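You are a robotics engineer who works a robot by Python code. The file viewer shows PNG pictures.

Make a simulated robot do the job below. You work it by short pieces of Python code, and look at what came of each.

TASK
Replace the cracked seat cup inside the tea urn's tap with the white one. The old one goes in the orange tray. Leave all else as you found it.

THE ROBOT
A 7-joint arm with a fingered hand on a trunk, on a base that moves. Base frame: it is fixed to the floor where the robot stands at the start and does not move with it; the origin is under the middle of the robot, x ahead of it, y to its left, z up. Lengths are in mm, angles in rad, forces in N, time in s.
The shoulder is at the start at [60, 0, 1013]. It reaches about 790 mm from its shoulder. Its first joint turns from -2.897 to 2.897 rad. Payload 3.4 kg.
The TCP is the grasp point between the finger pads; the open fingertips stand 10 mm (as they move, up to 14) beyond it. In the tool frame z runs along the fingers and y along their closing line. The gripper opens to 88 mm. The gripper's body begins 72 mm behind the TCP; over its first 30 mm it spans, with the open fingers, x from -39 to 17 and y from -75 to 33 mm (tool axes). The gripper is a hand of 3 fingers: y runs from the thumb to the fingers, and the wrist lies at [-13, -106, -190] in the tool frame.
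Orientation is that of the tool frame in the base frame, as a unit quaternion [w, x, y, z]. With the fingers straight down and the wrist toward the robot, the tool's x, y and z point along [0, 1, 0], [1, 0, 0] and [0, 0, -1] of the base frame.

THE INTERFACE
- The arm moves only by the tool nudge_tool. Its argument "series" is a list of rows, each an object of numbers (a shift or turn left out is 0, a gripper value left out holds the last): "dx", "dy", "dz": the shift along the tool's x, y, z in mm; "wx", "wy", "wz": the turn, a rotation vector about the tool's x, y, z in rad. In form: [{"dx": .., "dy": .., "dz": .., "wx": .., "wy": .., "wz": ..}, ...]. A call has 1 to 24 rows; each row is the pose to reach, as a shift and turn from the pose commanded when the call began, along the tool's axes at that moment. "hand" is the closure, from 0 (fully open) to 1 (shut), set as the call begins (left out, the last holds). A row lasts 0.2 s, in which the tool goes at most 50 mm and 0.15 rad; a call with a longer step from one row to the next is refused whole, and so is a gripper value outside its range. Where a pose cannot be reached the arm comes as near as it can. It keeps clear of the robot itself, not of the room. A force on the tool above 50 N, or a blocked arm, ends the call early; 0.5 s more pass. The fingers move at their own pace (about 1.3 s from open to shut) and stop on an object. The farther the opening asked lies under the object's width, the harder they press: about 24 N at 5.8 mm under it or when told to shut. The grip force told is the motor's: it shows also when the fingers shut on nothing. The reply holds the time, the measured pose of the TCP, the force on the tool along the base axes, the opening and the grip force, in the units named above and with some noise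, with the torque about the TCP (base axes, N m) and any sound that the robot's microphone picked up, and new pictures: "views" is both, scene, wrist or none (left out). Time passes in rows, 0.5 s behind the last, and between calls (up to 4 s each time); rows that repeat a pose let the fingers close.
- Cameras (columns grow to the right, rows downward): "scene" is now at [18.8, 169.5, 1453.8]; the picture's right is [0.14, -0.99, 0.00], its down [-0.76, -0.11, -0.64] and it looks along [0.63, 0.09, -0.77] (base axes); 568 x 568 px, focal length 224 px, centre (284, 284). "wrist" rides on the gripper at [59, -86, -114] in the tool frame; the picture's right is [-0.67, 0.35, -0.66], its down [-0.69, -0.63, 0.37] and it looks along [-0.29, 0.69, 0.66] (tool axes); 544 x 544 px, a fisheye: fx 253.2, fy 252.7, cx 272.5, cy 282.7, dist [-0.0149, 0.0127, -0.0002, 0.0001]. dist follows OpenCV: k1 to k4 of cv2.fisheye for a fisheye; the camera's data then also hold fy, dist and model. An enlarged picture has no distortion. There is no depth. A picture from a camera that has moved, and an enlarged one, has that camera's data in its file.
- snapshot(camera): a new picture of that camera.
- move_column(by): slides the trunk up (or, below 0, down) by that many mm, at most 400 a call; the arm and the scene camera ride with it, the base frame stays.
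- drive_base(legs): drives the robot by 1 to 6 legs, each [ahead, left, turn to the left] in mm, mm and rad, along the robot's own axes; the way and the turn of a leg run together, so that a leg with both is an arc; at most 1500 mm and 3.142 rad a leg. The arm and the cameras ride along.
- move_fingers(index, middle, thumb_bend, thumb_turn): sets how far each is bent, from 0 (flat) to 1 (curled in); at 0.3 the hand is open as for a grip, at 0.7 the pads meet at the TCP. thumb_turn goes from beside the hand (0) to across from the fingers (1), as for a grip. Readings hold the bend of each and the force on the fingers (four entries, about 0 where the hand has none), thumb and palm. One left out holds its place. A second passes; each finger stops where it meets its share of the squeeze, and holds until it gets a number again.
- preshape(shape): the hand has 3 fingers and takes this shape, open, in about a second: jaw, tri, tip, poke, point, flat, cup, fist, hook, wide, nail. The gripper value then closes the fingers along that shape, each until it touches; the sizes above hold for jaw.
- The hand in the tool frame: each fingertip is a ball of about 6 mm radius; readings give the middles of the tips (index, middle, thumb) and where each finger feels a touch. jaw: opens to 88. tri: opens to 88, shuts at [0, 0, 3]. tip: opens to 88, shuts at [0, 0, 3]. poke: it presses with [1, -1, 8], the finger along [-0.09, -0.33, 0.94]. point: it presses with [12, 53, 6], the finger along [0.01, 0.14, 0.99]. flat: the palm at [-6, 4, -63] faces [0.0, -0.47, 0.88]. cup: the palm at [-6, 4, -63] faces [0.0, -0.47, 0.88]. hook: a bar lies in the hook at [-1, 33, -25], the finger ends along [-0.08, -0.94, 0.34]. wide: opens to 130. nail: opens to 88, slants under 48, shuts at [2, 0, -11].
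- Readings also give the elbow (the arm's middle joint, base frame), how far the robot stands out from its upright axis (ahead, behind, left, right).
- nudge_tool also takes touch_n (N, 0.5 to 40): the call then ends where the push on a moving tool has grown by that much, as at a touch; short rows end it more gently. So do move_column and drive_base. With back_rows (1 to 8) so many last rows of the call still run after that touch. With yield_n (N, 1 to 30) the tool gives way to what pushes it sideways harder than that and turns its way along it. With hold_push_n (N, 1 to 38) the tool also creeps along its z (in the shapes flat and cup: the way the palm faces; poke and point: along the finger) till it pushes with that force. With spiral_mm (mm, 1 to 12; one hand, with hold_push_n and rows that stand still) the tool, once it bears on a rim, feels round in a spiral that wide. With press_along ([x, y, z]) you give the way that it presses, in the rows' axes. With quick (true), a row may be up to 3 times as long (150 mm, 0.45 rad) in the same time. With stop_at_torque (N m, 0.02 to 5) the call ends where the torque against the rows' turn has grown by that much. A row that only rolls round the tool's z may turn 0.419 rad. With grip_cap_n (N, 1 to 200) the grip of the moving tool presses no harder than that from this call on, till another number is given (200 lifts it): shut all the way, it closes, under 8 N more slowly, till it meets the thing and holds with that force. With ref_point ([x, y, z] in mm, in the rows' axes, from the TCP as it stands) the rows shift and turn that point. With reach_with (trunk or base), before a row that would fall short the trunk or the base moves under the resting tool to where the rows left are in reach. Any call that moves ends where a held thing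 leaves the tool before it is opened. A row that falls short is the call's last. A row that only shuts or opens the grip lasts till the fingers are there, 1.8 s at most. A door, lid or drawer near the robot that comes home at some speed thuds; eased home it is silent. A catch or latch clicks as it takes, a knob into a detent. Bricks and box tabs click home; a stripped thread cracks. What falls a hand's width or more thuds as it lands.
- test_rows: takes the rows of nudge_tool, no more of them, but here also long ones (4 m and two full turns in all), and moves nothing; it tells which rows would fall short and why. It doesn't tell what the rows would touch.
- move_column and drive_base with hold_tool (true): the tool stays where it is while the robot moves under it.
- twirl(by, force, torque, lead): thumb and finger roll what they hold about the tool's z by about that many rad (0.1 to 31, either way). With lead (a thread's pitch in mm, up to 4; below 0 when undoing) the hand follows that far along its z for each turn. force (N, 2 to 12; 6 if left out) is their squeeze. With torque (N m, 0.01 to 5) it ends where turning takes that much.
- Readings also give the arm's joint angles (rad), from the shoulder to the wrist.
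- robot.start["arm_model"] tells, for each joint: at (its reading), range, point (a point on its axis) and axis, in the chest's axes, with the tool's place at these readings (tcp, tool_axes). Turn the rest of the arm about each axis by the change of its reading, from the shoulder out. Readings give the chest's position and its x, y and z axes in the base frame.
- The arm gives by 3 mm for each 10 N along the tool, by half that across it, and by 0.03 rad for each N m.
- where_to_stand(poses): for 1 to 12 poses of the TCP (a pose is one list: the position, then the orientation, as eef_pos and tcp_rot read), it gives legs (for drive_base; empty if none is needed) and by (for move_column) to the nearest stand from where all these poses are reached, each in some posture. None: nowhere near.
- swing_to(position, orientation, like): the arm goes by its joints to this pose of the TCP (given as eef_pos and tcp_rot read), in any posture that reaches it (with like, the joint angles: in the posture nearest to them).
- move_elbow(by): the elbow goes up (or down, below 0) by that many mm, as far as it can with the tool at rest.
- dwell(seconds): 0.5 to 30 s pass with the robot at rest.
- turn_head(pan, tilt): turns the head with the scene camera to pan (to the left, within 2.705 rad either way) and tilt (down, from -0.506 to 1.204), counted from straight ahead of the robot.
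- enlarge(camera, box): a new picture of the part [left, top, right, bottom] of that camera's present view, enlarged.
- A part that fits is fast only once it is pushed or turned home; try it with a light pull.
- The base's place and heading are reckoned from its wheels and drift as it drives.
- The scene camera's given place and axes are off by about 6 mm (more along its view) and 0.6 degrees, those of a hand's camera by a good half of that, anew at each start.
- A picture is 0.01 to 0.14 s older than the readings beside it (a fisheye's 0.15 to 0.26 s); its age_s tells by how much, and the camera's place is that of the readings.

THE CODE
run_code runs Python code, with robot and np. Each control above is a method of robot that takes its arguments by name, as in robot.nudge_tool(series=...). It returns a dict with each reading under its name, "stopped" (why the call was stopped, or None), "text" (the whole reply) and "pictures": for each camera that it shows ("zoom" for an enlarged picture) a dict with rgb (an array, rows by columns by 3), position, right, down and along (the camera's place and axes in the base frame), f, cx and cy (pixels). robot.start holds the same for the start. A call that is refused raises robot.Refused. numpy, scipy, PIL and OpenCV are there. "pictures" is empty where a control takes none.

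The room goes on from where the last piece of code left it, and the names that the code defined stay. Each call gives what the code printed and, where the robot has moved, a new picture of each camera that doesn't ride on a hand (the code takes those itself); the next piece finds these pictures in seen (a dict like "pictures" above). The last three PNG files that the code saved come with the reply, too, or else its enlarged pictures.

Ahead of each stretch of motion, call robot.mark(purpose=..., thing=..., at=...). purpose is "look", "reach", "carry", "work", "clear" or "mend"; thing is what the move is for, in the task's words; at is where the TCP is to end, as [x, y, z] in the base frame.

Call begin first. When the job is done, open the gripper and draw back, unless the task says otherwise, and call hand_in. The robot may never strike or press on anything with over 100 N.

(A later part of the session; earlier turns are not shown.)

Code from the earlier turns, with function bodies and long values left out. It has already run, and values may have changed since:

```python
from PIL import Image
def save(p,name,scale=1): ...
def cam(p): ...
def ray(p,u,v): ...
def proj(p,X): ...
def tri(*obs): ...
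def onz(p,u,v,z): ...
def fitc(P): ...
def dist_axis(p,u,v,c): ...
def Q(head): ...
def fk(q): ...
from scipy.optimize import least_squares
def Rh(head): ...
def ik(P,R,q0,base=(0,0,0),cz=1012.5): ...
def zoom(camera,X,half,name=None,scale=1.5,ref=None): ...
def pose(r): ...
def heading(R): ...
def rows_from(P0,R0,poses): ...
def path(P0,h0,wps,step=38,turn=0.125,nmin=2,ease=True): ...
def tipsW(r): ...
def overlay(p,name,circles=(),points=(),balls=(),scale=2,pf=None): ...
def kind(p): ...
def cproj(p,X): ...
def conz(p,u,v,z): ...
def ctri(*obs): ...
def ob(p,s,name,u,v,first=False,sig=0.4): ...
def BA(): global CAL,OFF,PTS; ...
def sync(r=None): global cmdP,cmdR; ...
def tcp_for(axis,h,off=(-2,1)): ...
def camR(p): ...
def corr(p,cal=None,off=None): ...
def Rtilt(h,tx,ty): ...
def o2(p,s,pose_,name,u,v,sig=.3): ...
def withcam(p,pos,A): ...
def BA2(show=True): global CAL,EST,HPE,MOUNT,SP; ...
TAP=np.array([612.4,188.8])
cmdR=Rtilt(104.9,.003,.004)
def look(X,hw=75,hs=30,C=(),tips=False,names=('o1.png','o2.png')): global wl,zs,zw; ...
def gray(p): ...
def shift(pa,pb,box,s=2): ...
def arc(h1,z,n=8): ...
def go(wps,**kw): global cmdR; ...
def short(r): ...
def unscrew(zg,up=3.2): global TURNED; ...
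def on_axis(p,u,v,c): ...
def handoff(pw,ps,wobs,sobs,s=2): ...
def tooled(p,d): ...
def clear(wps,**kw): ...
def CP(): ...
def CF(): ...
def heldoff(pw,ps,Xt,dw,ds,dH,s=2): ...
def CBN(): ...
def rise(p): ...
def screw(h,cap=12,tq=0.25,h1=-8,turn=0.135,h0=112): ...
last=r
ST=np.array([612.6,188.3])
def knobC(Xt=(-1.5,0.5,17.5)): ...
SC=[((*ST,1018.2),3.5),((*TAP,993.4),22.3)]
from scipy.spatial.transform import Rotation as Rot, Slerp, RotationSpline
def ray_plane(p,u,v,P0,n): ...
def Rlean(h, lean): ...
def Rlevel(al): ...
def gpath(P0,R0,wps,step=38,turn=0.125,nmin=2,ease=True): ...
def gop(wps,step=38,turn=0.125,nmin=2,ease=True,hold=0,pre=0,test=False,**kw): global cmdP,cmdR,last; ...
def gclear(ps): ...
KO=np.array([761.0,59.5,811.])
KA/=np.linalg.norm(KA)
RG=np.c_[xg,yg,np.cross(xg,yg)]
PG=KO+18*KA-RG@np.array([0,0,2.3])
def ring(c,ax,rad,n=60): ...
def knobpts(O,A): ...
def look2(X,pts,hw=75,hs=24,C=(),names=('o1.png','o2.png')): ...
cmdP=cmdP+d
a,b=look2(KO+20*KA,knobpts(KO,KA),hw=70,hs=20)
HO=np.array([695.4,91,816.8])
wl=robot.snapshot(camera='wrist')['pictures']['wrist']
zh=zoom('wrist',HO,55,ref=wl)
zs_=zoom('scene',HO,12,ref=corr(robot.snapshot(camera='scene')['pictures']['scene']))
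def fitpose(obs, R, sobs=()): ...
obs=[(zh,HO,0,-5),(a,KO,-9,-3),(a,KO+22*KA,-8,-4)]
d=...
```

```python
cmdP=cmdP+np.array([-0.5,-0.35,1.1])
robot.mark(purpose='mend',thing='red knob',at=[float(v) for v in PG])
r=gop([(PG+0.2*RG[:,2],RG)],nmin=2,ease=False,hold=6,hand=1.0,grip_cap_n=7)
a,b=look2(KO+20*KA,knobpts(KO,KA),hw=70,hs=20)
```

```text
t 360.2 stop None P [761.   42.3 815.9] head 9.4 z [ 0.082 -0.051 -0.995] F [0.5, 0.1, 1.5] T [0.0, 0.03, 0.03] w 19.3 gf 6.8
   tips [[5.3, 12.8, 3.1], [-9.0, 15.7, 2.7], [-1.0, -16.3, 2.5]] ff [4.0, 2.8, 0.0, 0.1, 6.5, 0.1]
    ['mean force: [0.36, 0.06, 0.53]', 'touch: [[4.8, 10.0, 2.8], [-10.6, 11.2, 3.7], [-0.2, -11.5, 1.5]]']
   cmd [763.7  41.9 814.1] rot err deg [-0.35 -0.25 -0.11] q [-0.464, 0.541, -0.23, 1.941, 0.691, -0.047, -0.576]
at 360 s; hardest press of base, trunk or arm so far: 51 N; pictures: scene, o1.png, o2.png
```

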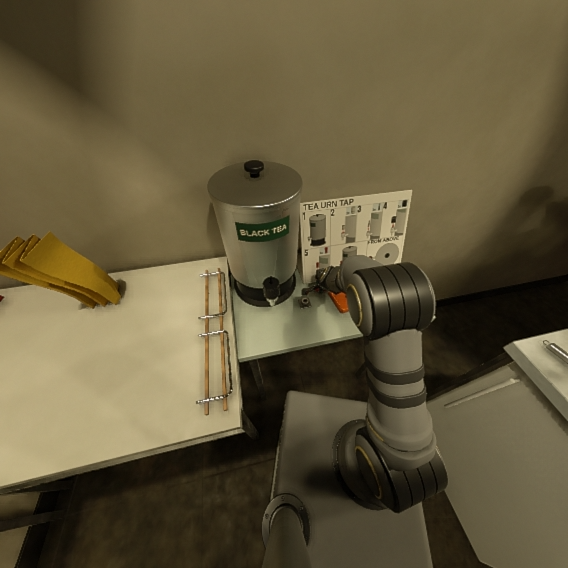

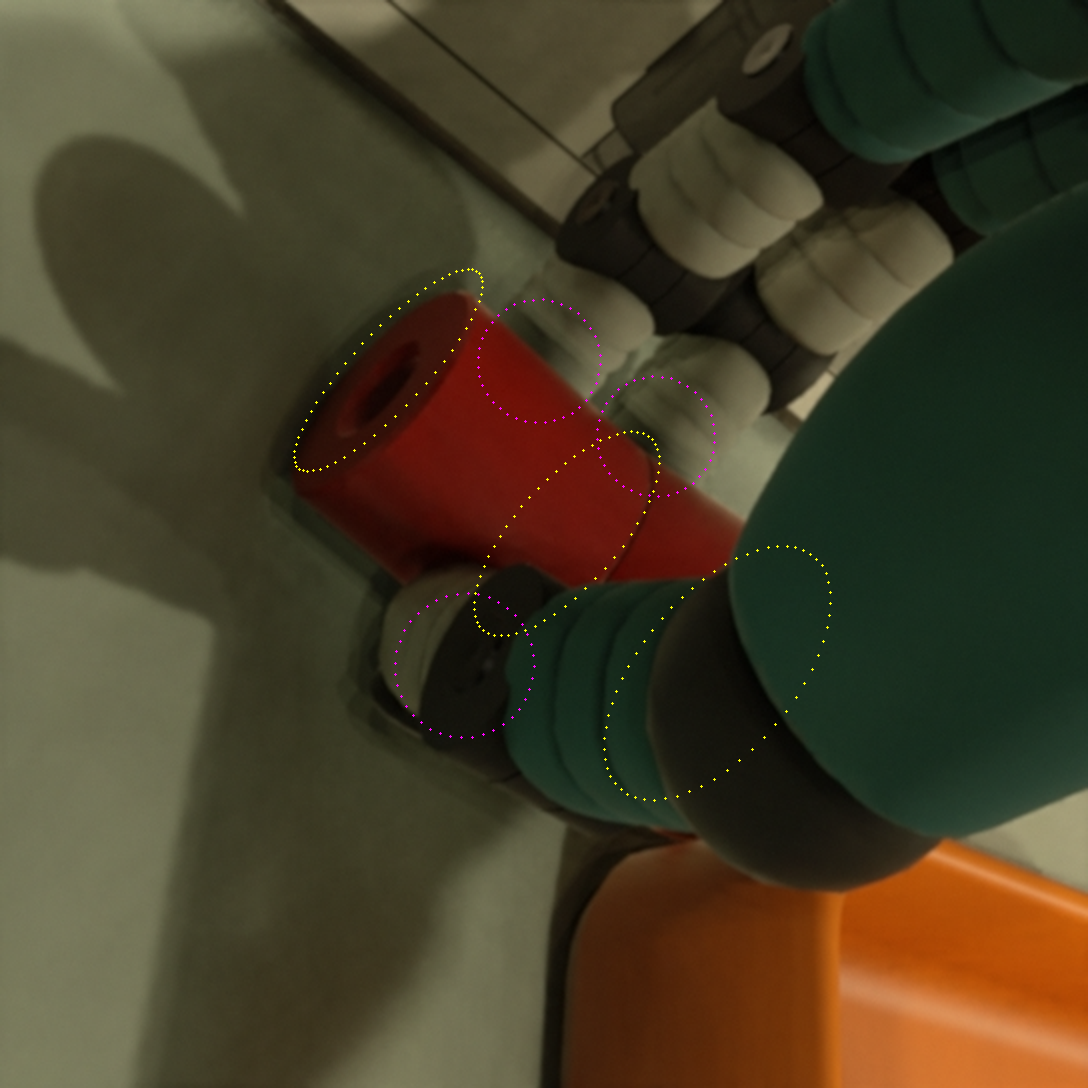

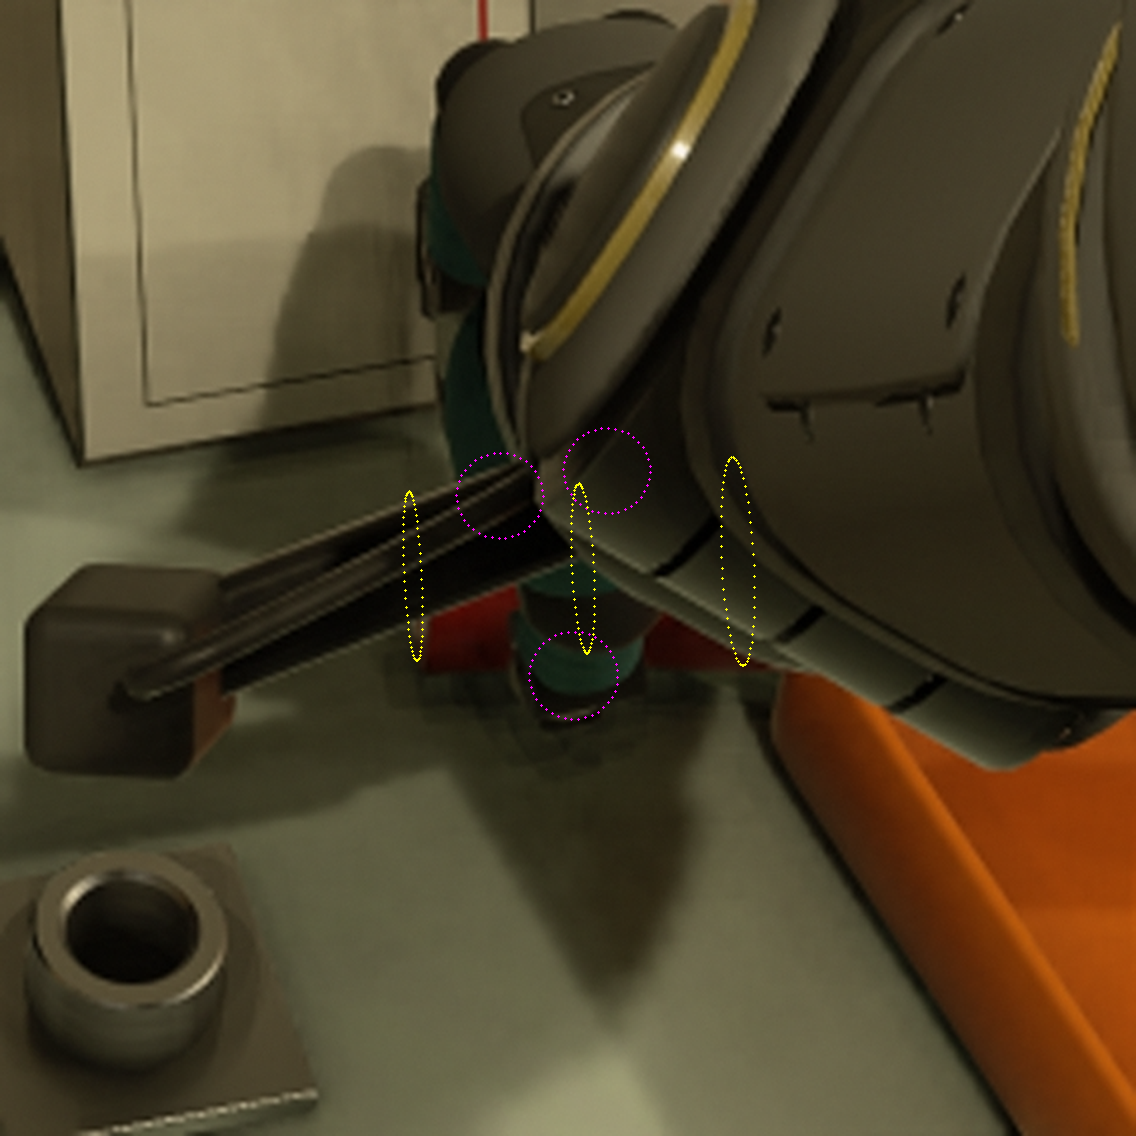

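```python
wl=robot.snapshot(camera='wrist')['pictures']['wrist']
uv=proj(wl,pose(last)[0]+pose(last)[1]@np.array([6,0,2.5])); HB=[float(uv[0]-55),float(uv[1]-55),float(uv[0]+55),float(uv[1]+55)]
def inhand():
    z=robot.enlarge(camera='wrist',box=HB)['pictures']['zoom']; z['tool']=(cmdP.copy(),cmdR.copy()); return z
def redmask(z):
    x=z['rgb'].astype(float); return (x[...,0]>2.6*x[...,1])&(x[...,0]>25)&(x[...,1]<2.0*x[...,2]+6)
ref0=inhand()
def cmp(z,name='i.png',ref=None):
    import cv2
    ref=ref or ref0
    im=np.array(Image.fromarray(z['rgb']).resize((1088,1088),Image.LANCZOS))
    m=cv2.resize(cv2.GaussianBlur(redmask(ref).astype(np.float32),(0,0),1.5),(1088,1088))>0.5
    cs,_=cv2.findContours(m.astype(np.uint8),cv2.RETR_EXTERNAL,cv2.CHAIN_APPROX_NONE); cv2.drawContours(im,cs,-1,(0,255,255),1); Image.fromarray(im).save(name)
PL=cmdP+np.array([-14,4,42])
robot.mark(purpose='mend',thing='red knob',at=[float(v) for v in PL])
r=gop([(cmdP+[-1,1,18],cmdR),(PL,cmdR)],step=10,hold=1)
z1h=inhand(); cmp(z1h)
R1=Rlevel(60); P1=np.array([*ST,1018.2+7+18])-R1@np.array([0,-1.2,2.4])
Rm=Slerp([0,1],Rot.from_matrix([RG,R1]))
WC=[(np.array([705,52,925.]),Rm(0.25).as_matrix()),(np.array([645,100,1020.]),Rm(0.72).as_matrix()),(P1+[-3,-22,10],Rm(0.97).as_matrix()),(P1,R1)]
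ps=gop(WC,test=True,turn=0.125); gclear(ps)
print(max(Rot.from_matrix(p[1].T@q[1]).magnitude() for p,q in zip(ps[:-1],ps[1:])))
```

```text
t 362.2 stop None P [748.3  46.3 857.5] head 9.4 z [ 0.082 -0.054 -0.995] F [-0.4, -0.4, -1.0] T [0.04, -0.01, 0.03] w 19.2 gf 6.7
   tips [[5.3, 12.8, 3.1], [-9.0, 15.7, 2.7], [-1.0, -16.3, 2.5]] ff [4.1, 2.4, 0.1, 0.0, 6.4, 0.0]
    ['touch: [[5.2, 9.3, 3.0], [-10.0, 10.3, 3.2], [0.5, -11.9, 2.2]]']
   cmd [749.7  45.9 856.1] rot err deg [-0.51 -0.26 -0.12] q [-0.756, 0.443, -0.532, 1.99, 0.7, 0.073, -0.517]
23 every row is in reach
fingertips at the last pose, as now bent (base frame): [[598.0, 198.0, 1038.0], [596.0, 199.0, 1052.0], [623.0, 182.0, 1043.0]]
{'urn': (31.2, 2), 'card': (42.4, 3), 'table': (50.8, 2), 'tap': (37.1, 3), 'stem': (23.9, 0), 'holder': (46.8, 2), 'traycorner': (44.8, 1)}
0.12127301744361424
at 362 s; hardest press of base, trunk or arm so far: 51 N; pictures: scene, i.png
```

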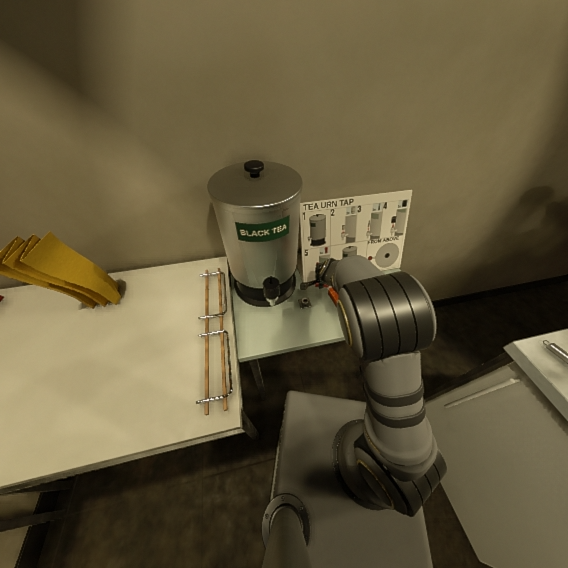

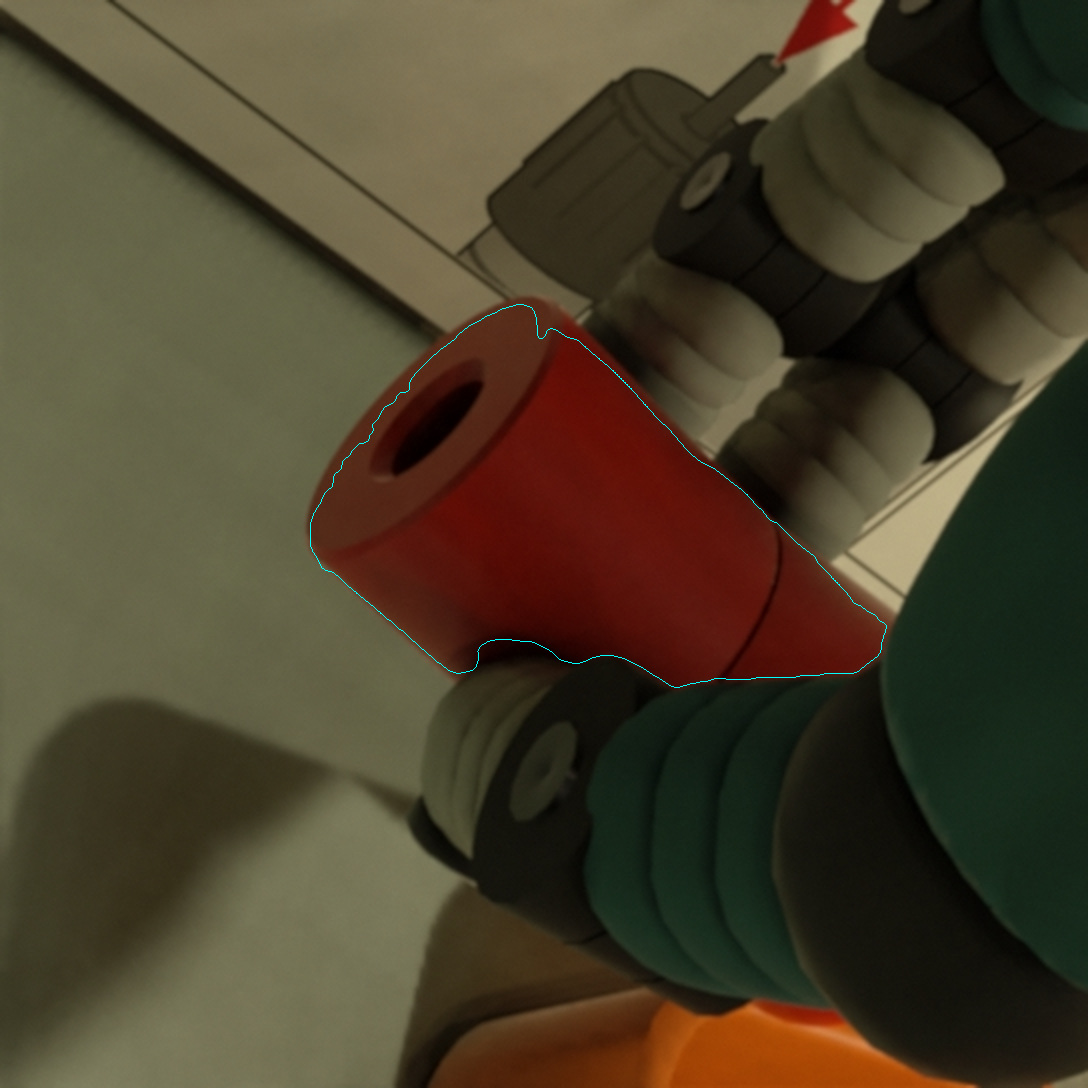

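```python
P1=np.array([*ST,1018.2+10+18])-R1@np.array([0,-1.2,2.4])
WC=[(np.array([705,52,925.]),Rm(0.25).as_matrix()),(np.array([645,100,1022.]),Rm(0.72).as_matrix()),(P1+[-3,-22,8],Rm(0.97).as_matrix()),(P1,R1)]
robot.mark(purpose='mend',thing='red knob',at=[float(v) for v in P1])
r=gop(WC,turn=0.125,hold=1)
ko=np.array([18,-1.4,2.4]); ka=np.array([-1.,0,0])
def heldpts(): return knobpts(cmdP+cmdR@ko,cmdR@ka)
a,b=look2([*ST,1026],heldpts(),hw=70,hs=22,C=SC)
z2h=inhand(); cmp(z2h,ref=z1h)
```

```text
t 367.4 stop None P [ 606.3  189.1 1046.1] head 150.2 z [ 0.497  0.868 -0.004] F [-0.1, 0.1, -0.6] T [0.03, 0.0, 0.02] w 18.8 gf 6.8
   tips [[5.3, 12.8, 3.1], [-8.9, 13.9, 4.2], [-1.0, -16.3, 2.5]] ff [4.2, 2.1, 0.0, 0.0, 6.4, 0.0]
    ['touch: [[4.6, 9.9, 3.0], [-10.4, 9.4, 3.5], [0.1, -12.0, 1.7]]']
   cmd [ 610.4  186.8 1046.2] rot err deg [-0.45 -0.35  0.2 ] q [0.185, 0.234, 0.349, 2.147, -1.611, -1.489, -0.801]
at 367 s; hardest press of base, trunk or arm so far: 51 N; pictures: scene, o1.png, o2.png, i.png
```

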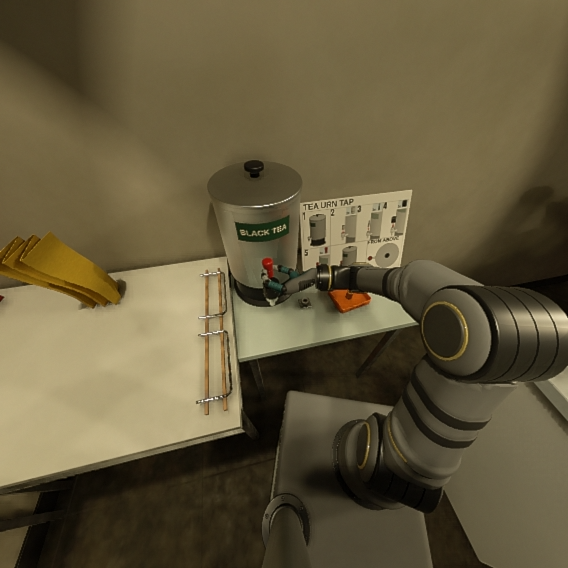

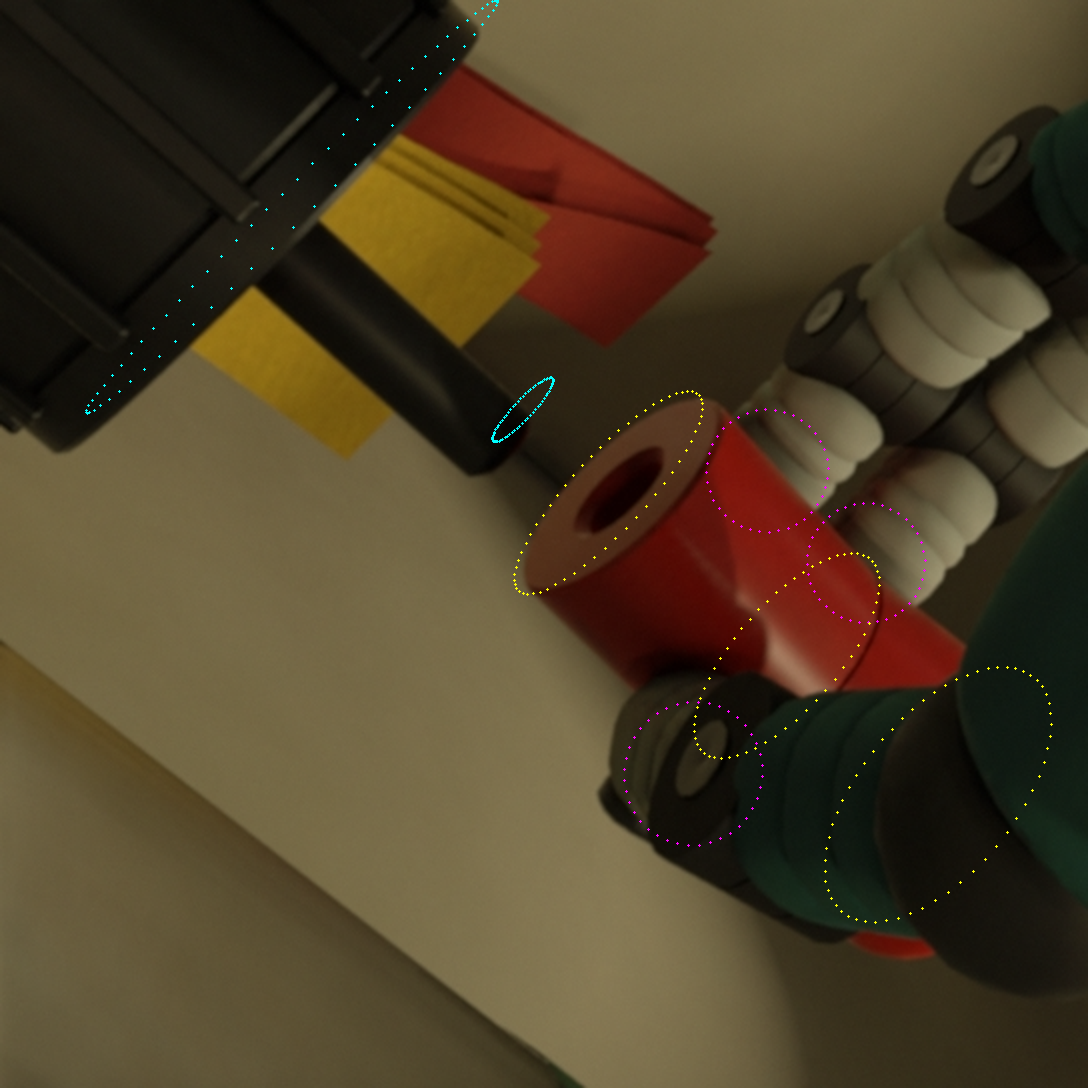

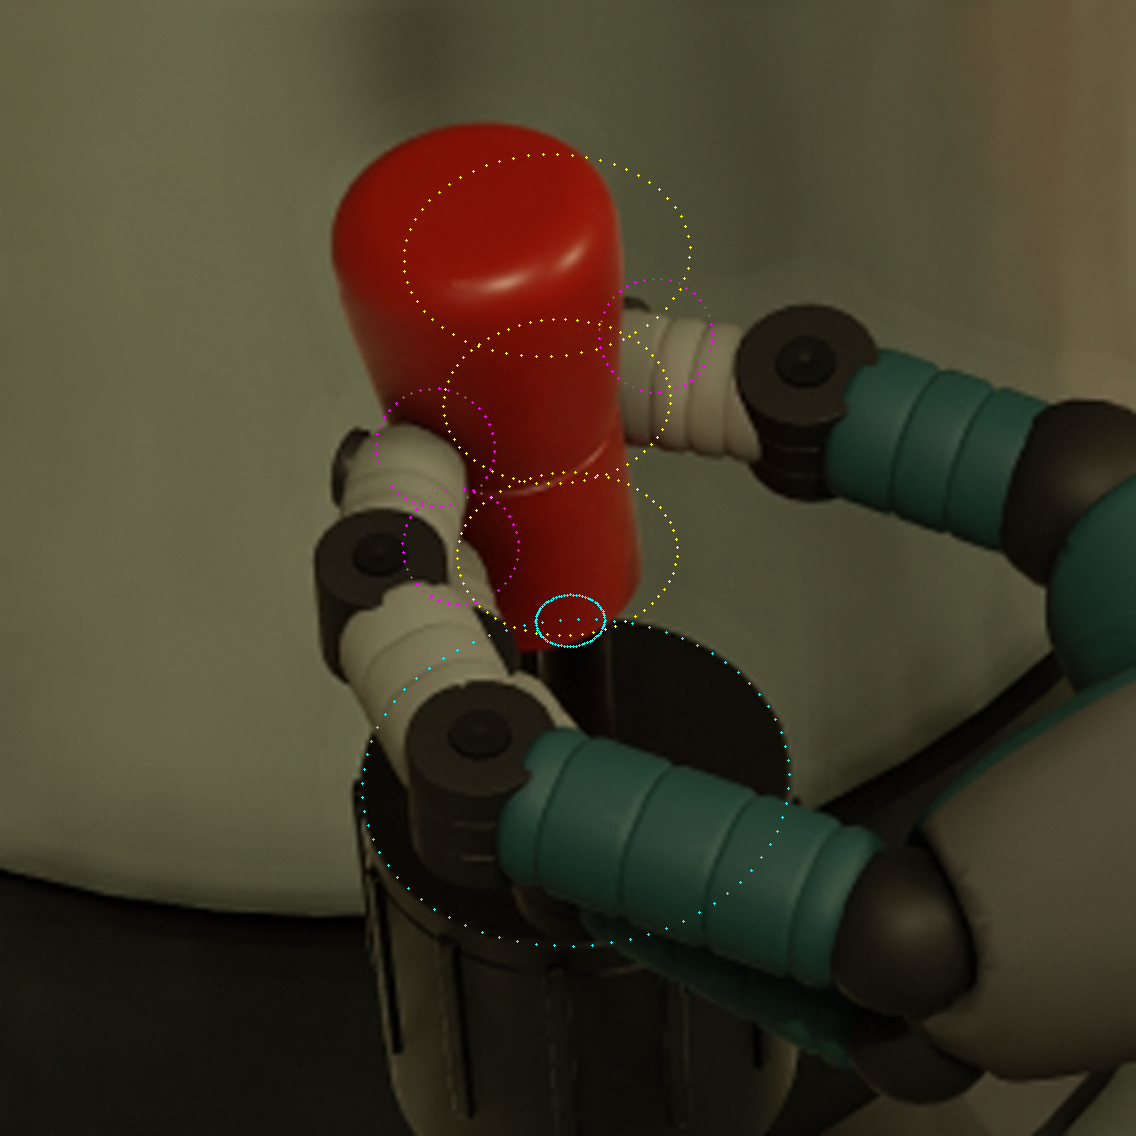

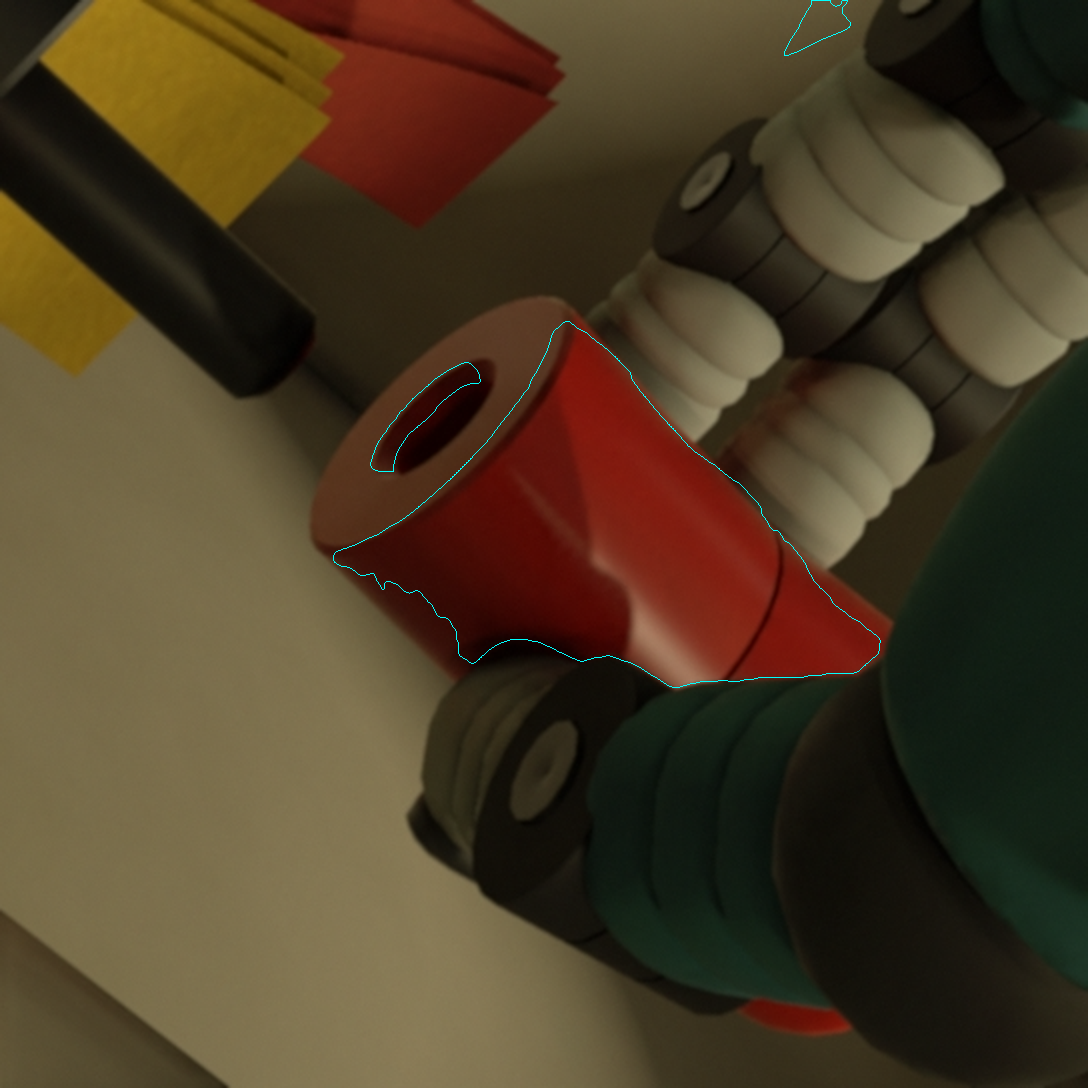

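```python
import cv2
PROF=[[(0,10.2),(0.4,10.55),(22,10.7)],[(22,10.7),(30,11.9),(38,13.0),(43,13.3),(46,12.8),(48,11.7),(49.3,10.2),(50,8.3)]]
def cp(p,X):
    q=corr(p); D=np.atleast_2d(X)-np.array(q['position']); z=D@np.array(q['along'])
    return np.c_[q['cx']+q['f']*(D@np.array(q['right']))/z,q['cy']+q['f']*(D@np.array(q['down']))/z]*2
def ringa(c,ax,rad,n=120):
    ax=np.array(ax,float)/np.linalg.norm(ax); e1=np.cross(ax,[0.9,0.3,0.1]); e1/=np.linalg.norm(e1); e2=np.cross(ax,e1); t=np.linspace(0,2*np.pi,n,endpoint=False)[:,None]
    return np.array(c)+rad*(np.cos(t)*e1+np.sin(t)*e2)
from scipy.spatial import ConvexHull
def hulld(pts,uv):
    E=ConvexHull(pts).equations; return (np.atleast_2d(uv)@E[:,:2].T+E[:,2]).max(1)
def sil(p,O,A,uv,prof=PROF):
    return np.min([hulld(np.vstack([cp(p,ringa(O+s*A,A,r_)) for s,r_ in seg]),uv) for seg in prof],axis=0)
def onring(p,c,A,r_,uv): return hulld(cp(p,ringa(c,A,r_)),uv)
print(cp(b,[*ST,1018.2]),cproj(b,[*ST,1018.2])*2)
Sb=[(332,240),(345,195),(400,143),(480,123),(540,133),(600,182),(622,260),(620,330),(620,400),(630,500),(640,575),(625,610),(560,647),(520,652),(345,310),(370,375),(385,412)]
Sseam=[(515,493),(560,485),(590,467),(612,440)]
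Wring=[(311,520),(330,548),(400,520),(480,455),(540,385),(570,325),(545,297),(480,322),(400,385),(340,455)]
Wsil=[(380,605),(450,672),(610,350),(700,447),(830,570),(885,615),(810,1033)]
Wseam=[(780,545),(775,600),(755,645),(730,675)]
Wstem=[(0,190),(130,308),(235,395),(40,62),(228,227),(312,318),(283,384)]
Wbon=[(58,453),(478,40),(200,345),(330,210)]
Rm_=pose(last)[1]; UP=np.array([0,0,1.])
def model(x):
    d=x[:3]; R=Rot.from_rotvec(x[8:11]).as_matrix()@cmdR; P=cmdP+d
    A=np.array([-1,x[6],x[7]]); A/=np.linalg.norm(A); return P,R,P+R@x[3:6],R@A
def withtool(p,P,R): q=dict(p); q['tool']=(P,R); return q
def f(x):
    P,R,O,A=model(x); zq=withtool(z2h,P,R); aq=withtool(a,P,R); St=np.array([*(ST+x[11:13]),1018.2+x[13]])
    rs=[sil(b,O,A,Sb)/10.5,onring(b,O+22*A,A,10.7,Sseam)/10.5,onring(zq,O,A,10.4,Wring)/16,sil(zq,O,A,Wsil)/16,onring(zq,O+22*A,A,10.7,Wseam)/16,(cp(zq,O)[0]-[440,416])/16,
        sil(zq,St,-UP,Wstem,[[(0,2.9),(0.6,3.5),(30,3.5)]])/16,sil(aq,np.array([*TAP,993.4]),-UP,Wbon,[[(0,21.8),(0.6,22.4),(30,22.4)]])/12,
        (cp(b,St)-cp(b,[*ST,1018.2]))[0]/10.5*2,x[11:14]*0.3,(x[8:11]-Rot.from_matrix(Rm_@cmdR.T).as_rotvec()*0.5)/0.006*0.3,[(x[4]+18*x[6]+1.1)*0.5]]
    return np.concatenate(rs)
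x0=np.r_[-4,2,0,18,-1.4,2.4,0,0.05,0,0,0,0,0,0]
s=least_squares(f,x0,diff_step=None,x_scale=np.r_[np.ones(6),0.02,0.02,0.005,0.005,0.005,1,1,1]); X=s.x
P_,R_,O_,A_=model(X); print(np.round(X,3)); print('rms',np.sqrt(np.mean(s.fun**2)),np.round(s.fun,1)); print('knob bottom',np.round(O_,2),'axis',np.round(A_,3),'tilt',np.degrees(np.arccos(A_[2])),'stem',ST+X[11:13])
```

```text
[[570.53800289 620.74230567]] [570.53800289 620.74230567]
[-2.9550e+00  3.8340e+00 -8.0200e-01  1.7382e+01 -1.3150e+00  1.0840e+00
 -9.0000e-03  9.8000e-02 -8.0000e-03  4.0000e-03  2.0000e-03  5.7500e-01
  1.3500e-01 -6.4100e-01]
rms 0.3084472110133387 [ 0.6  0.8  0.8  0.7  0.5  0.2  0.2  0.   0.3 -0.   0.1  0.2  0.1  0.1
  0.3  0.1  0.1  0.3  0.7  0.7  0.5  0.2  0.4 -0.3 -0.5 -0.4  0.1  0.1
 -0.2 -0.3 -0.2  0.2  0.1  0.2  0.2  0.3  0.3  0.3  0.  -0.   0.1 -0.1
  0.   0.  -0.   0.1 -0.1 -0.   0.2 -0.4  0.3 -0.  -0.1  0.3  0.1  0.
 -0.   0.2  0.  -0.2 -0.2  0.4  0.  -0.2]
knob bottom [ 609.02  190.8  1028.01] axis [0.06  0.088 0.994] tilt 6.11767495322386 stem [613.17509802 188.43504114]
at 367 s; hardest press of base, trunk or arm so far: 51 N; pictures: none, as the robot has not moved
```

```python
ko=X[3:6].copy(); ka=np.array([-1,X[6],X[7]]); ka/=np.linalg.norm(ka)
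ST=np.array([613.0,188.4]); cmdP=P_.copy()
w=np.cross(A_,UP); dR=Rot.from_rotvec(w/np.linalg.norm(w)*np.arccos(A_[2])).as_matrix()
R2=dR@cmdR; R2true=dR@R_; DR=R_@cmdR.T
P2=np.array([*ST,1021.5])-R2true@ko
print(P2-cmdP); gclear([(P2-[0,0,28],R2)])
robot.mark(purpose='carry',thing='red knob',at=[float(v) for v in P2])
r=gop([(P2,R2)],step=4,turn=0.04,hold=1)
def heldpts():
    O=cmdP+DR@cmdR@ko; A=DR@cmdR@ka; return list(ringa(O,A,10.5,60))+list(ringa(O+22*A,A,10.7,60))+list(ringa(O+43*A,A,13.7,60))+list(ringa(O,A,4.8,30))
SC=[((*ST,1018.0),3.5),((*TAP,993.4),22.3)]
a,b=look2([*ST,1024],heldpts(),hw=50,hs=20,C=SC)
z3h=inhand(); cmp(z3h,ref=z2h)
```

```text
[ 2.94306346 -3.928833   -6.71552834]
{'urn': (31.3, 2), 'card': (172.8, 11), 'table': (114.6, 11), 'tap': (6.3, 3), 'stem': (14.8, 2), 'holder': (104.5, 11), 'traycorner': (149.7, 11)}
t 368.8 stop None P [ 610.3  185.2 1038.6] head 150.1 z [0.494 0.864 0.097] F [0.2, -0.4, -0.5] T [0.0, 0.01, 0.0] w 18.8 gf 6.7
   tips [[5.3, 12.8, 3.1], [-8.9, 13.9, 4.2], [-1.0, -16.3, 2.5]] ff [4.2, 2.1, 0.0, 0.0, 6.3, 0.0]
    ['touch: [[4.9, 9.9, 3.6], [-10.9, 10.4, 4.8], [0.2, -11.6, 1.8]]']
   cmd [ 610.3  186.7 1038.7] rot err deg [-0.64 -0.01  0.15] q [0.195, 0.314, 0.347, 2.145, -1.588, -1.538, -0.941]
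at 369 s; hardest press of base, trunk or arm so far: 51 N; pictures: scene, o1.png, o2.png, i.png
```

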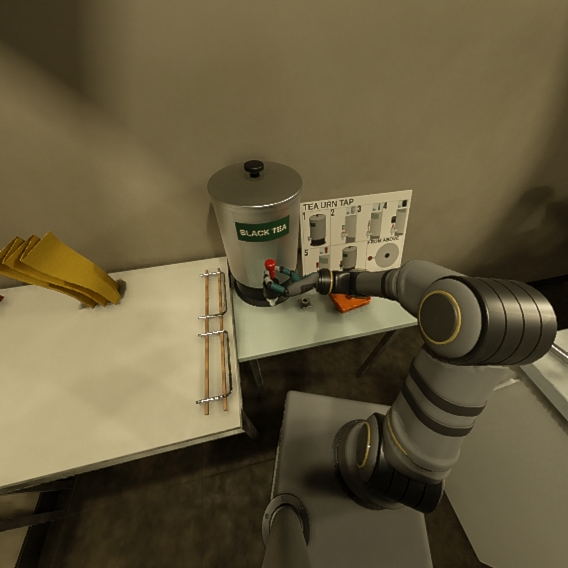

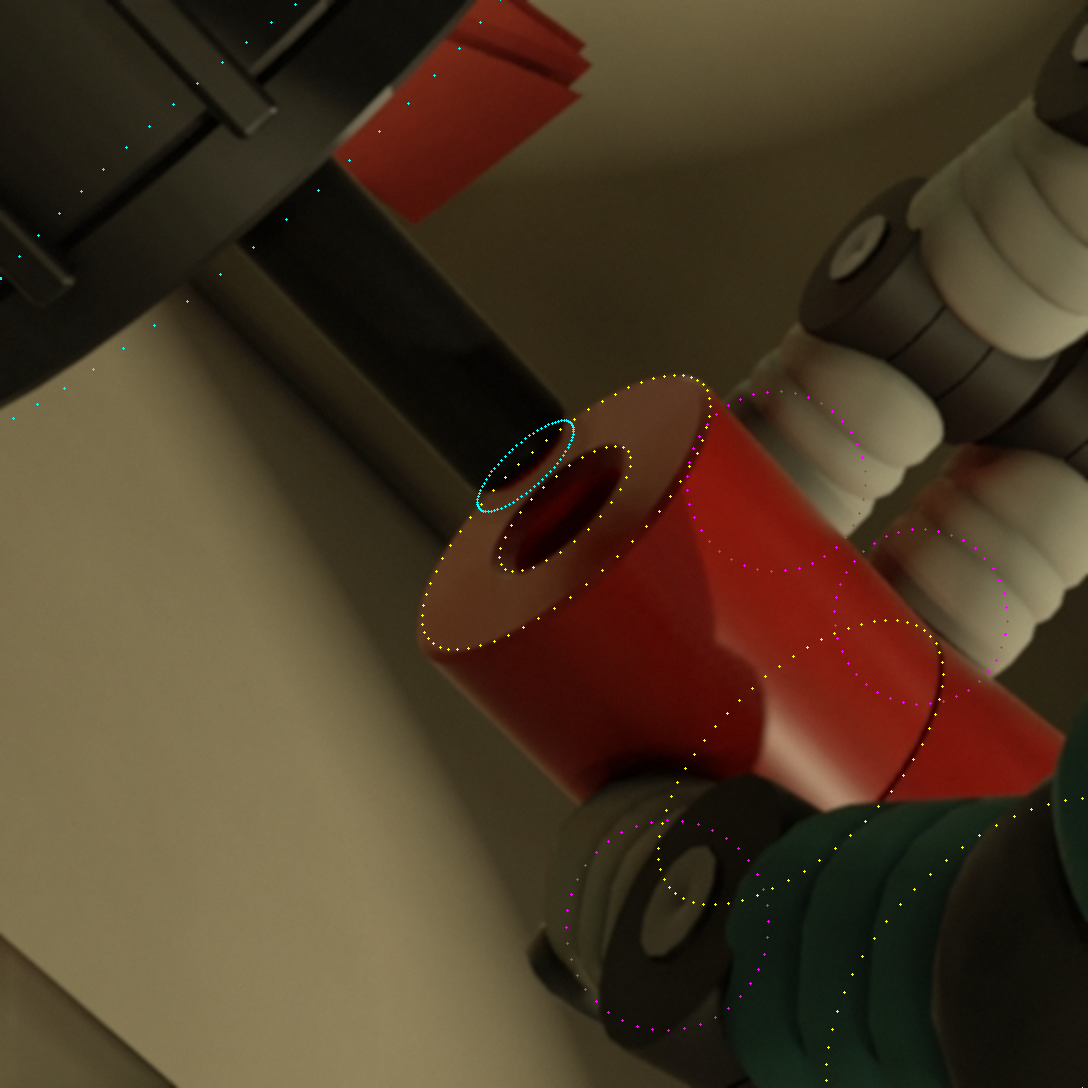

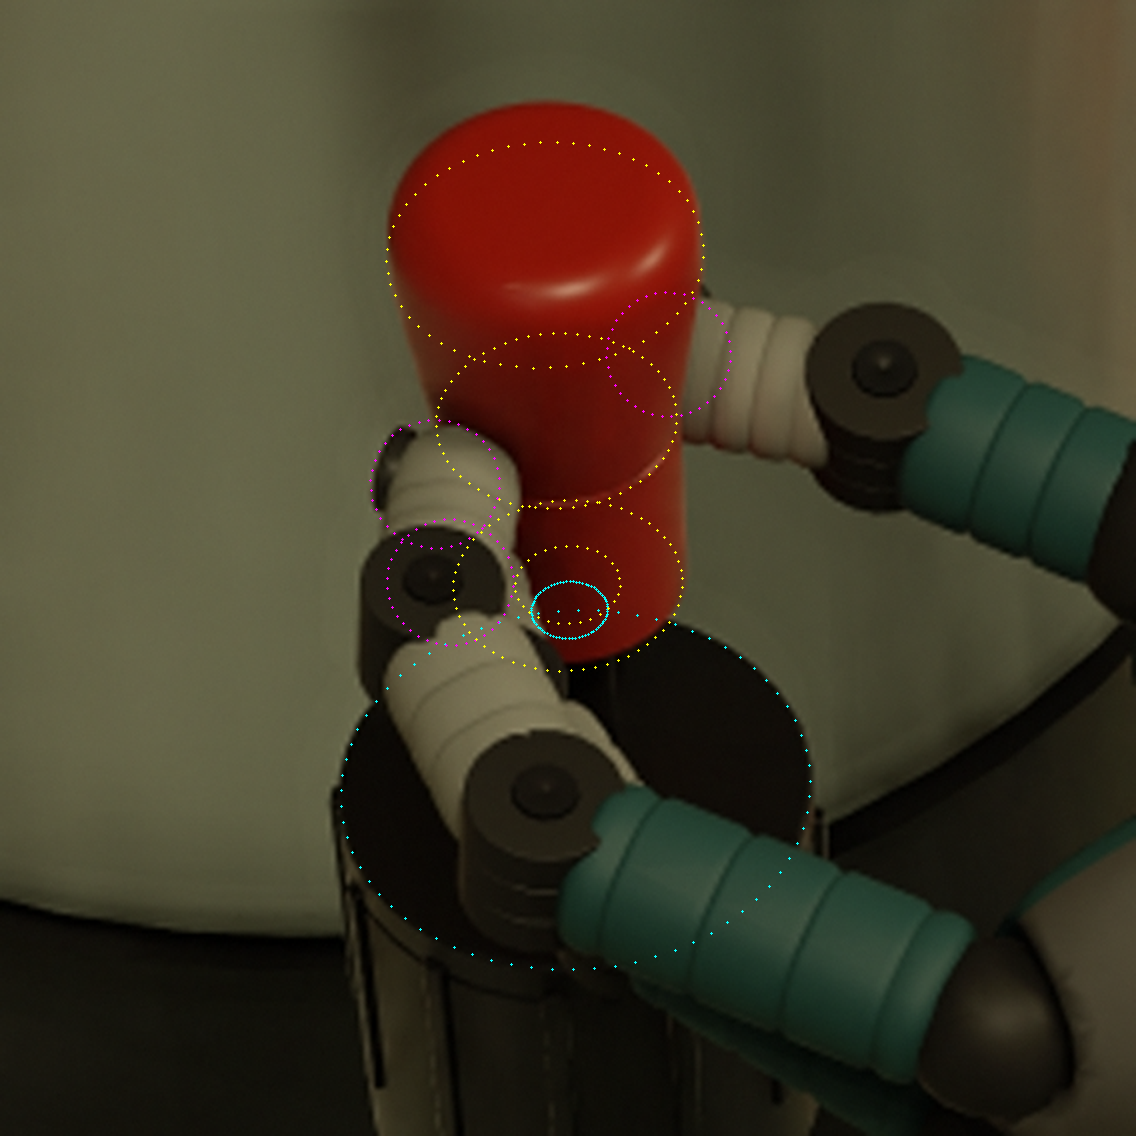

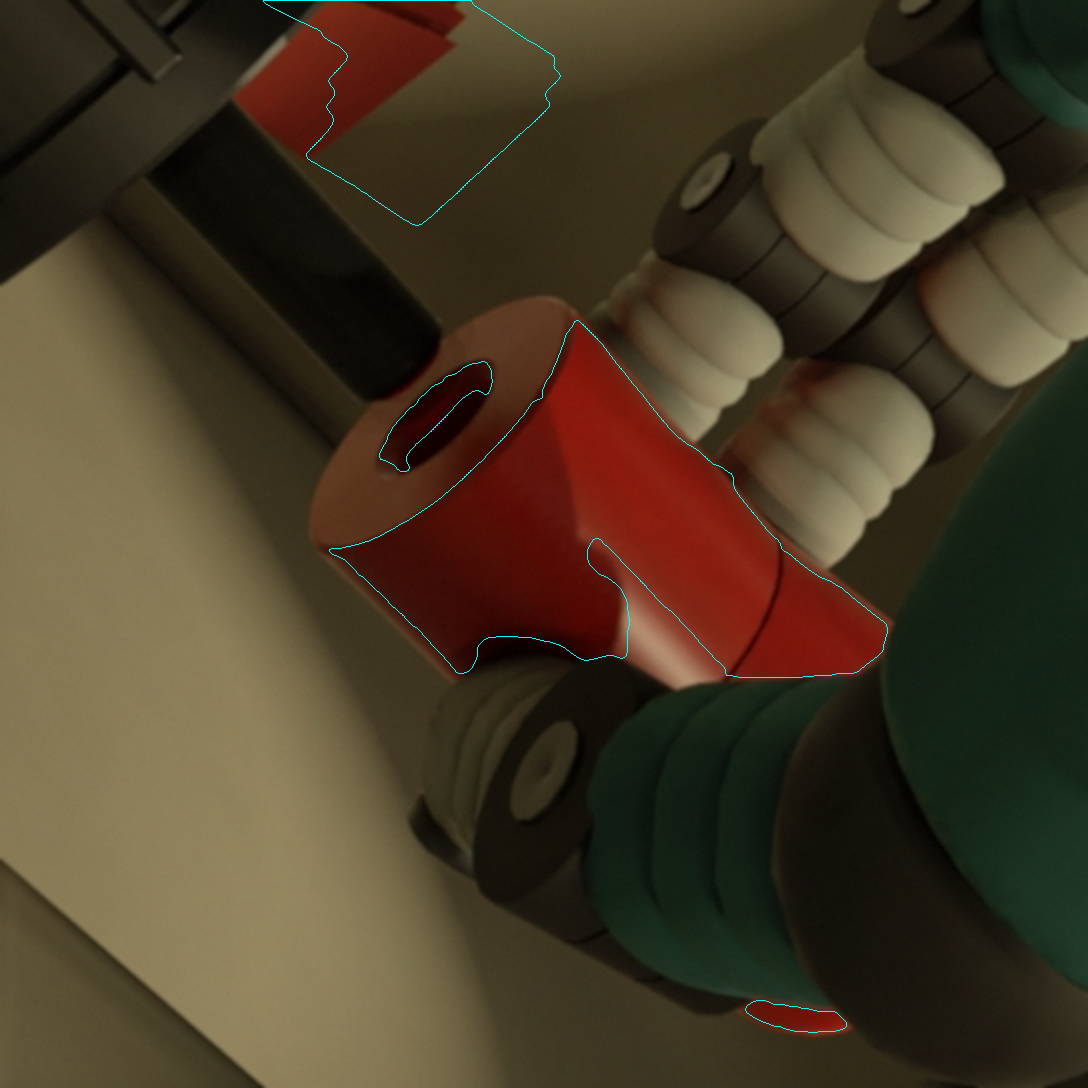

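```python
cmdP=cmdP+np.array([0.2,-0.1,0.6])
Pd=np.array([P2[0],P2[1],P2[2]-26])
robot.mark(purpose='carry',thing='red knob',at=[float(v) for v in Pd])
r=gop([(Pd,R2)],step=2.5,ease=False,touch_n=2.5)
print('knob bottom z',(cmdP+DR@cmdR@ko)[2])
a,b=look2([*ST,1008],heldpts(),hw=55,hs=22,C=SC)
```

```text
t 372.1 stop stopped in row 11: the force on the tool changed by as much as was asked; the commanded pose now lies on the row's line, as far along as the tool got P [ 610.4  184.7 1014.4] head 150.1 z [0.494 0.864 0.097] F [-0.7, 0.8, -0.5] T [-0.03, -0.02, 0.04] w 19.5 gf 6.5
   tips [[5.3, 12.8, 3.1], [-8.0, 13.9, 2.3], [1.6, -15.9, 2.2]] ff [4.6, 2.4, 0.1, 0.1, 6.2, 0.0]
    ['touch: [[4.8, 9.8, 3.0], [-9.2, 10.6, 2.2], [0.9, -11.9, 2.4]]', 'heard: snap', "stopped in row 11: the force on the tool changed by as much as was asked; the commanded pose now lies on the row's line, as far along as the tool got"]
   cmd [ 610.4  186.7 1014.4] rot err deg [0. 0. 0.] q [0.187, 0.389, 0.337, 2.15, -1.607, -1.525, -1.016]
knob bottom z 997.2081939825501
at 372 s; hardest press of base, trunk or arm so far: 51 N; pictures: scene, o1.png, o2.png
```

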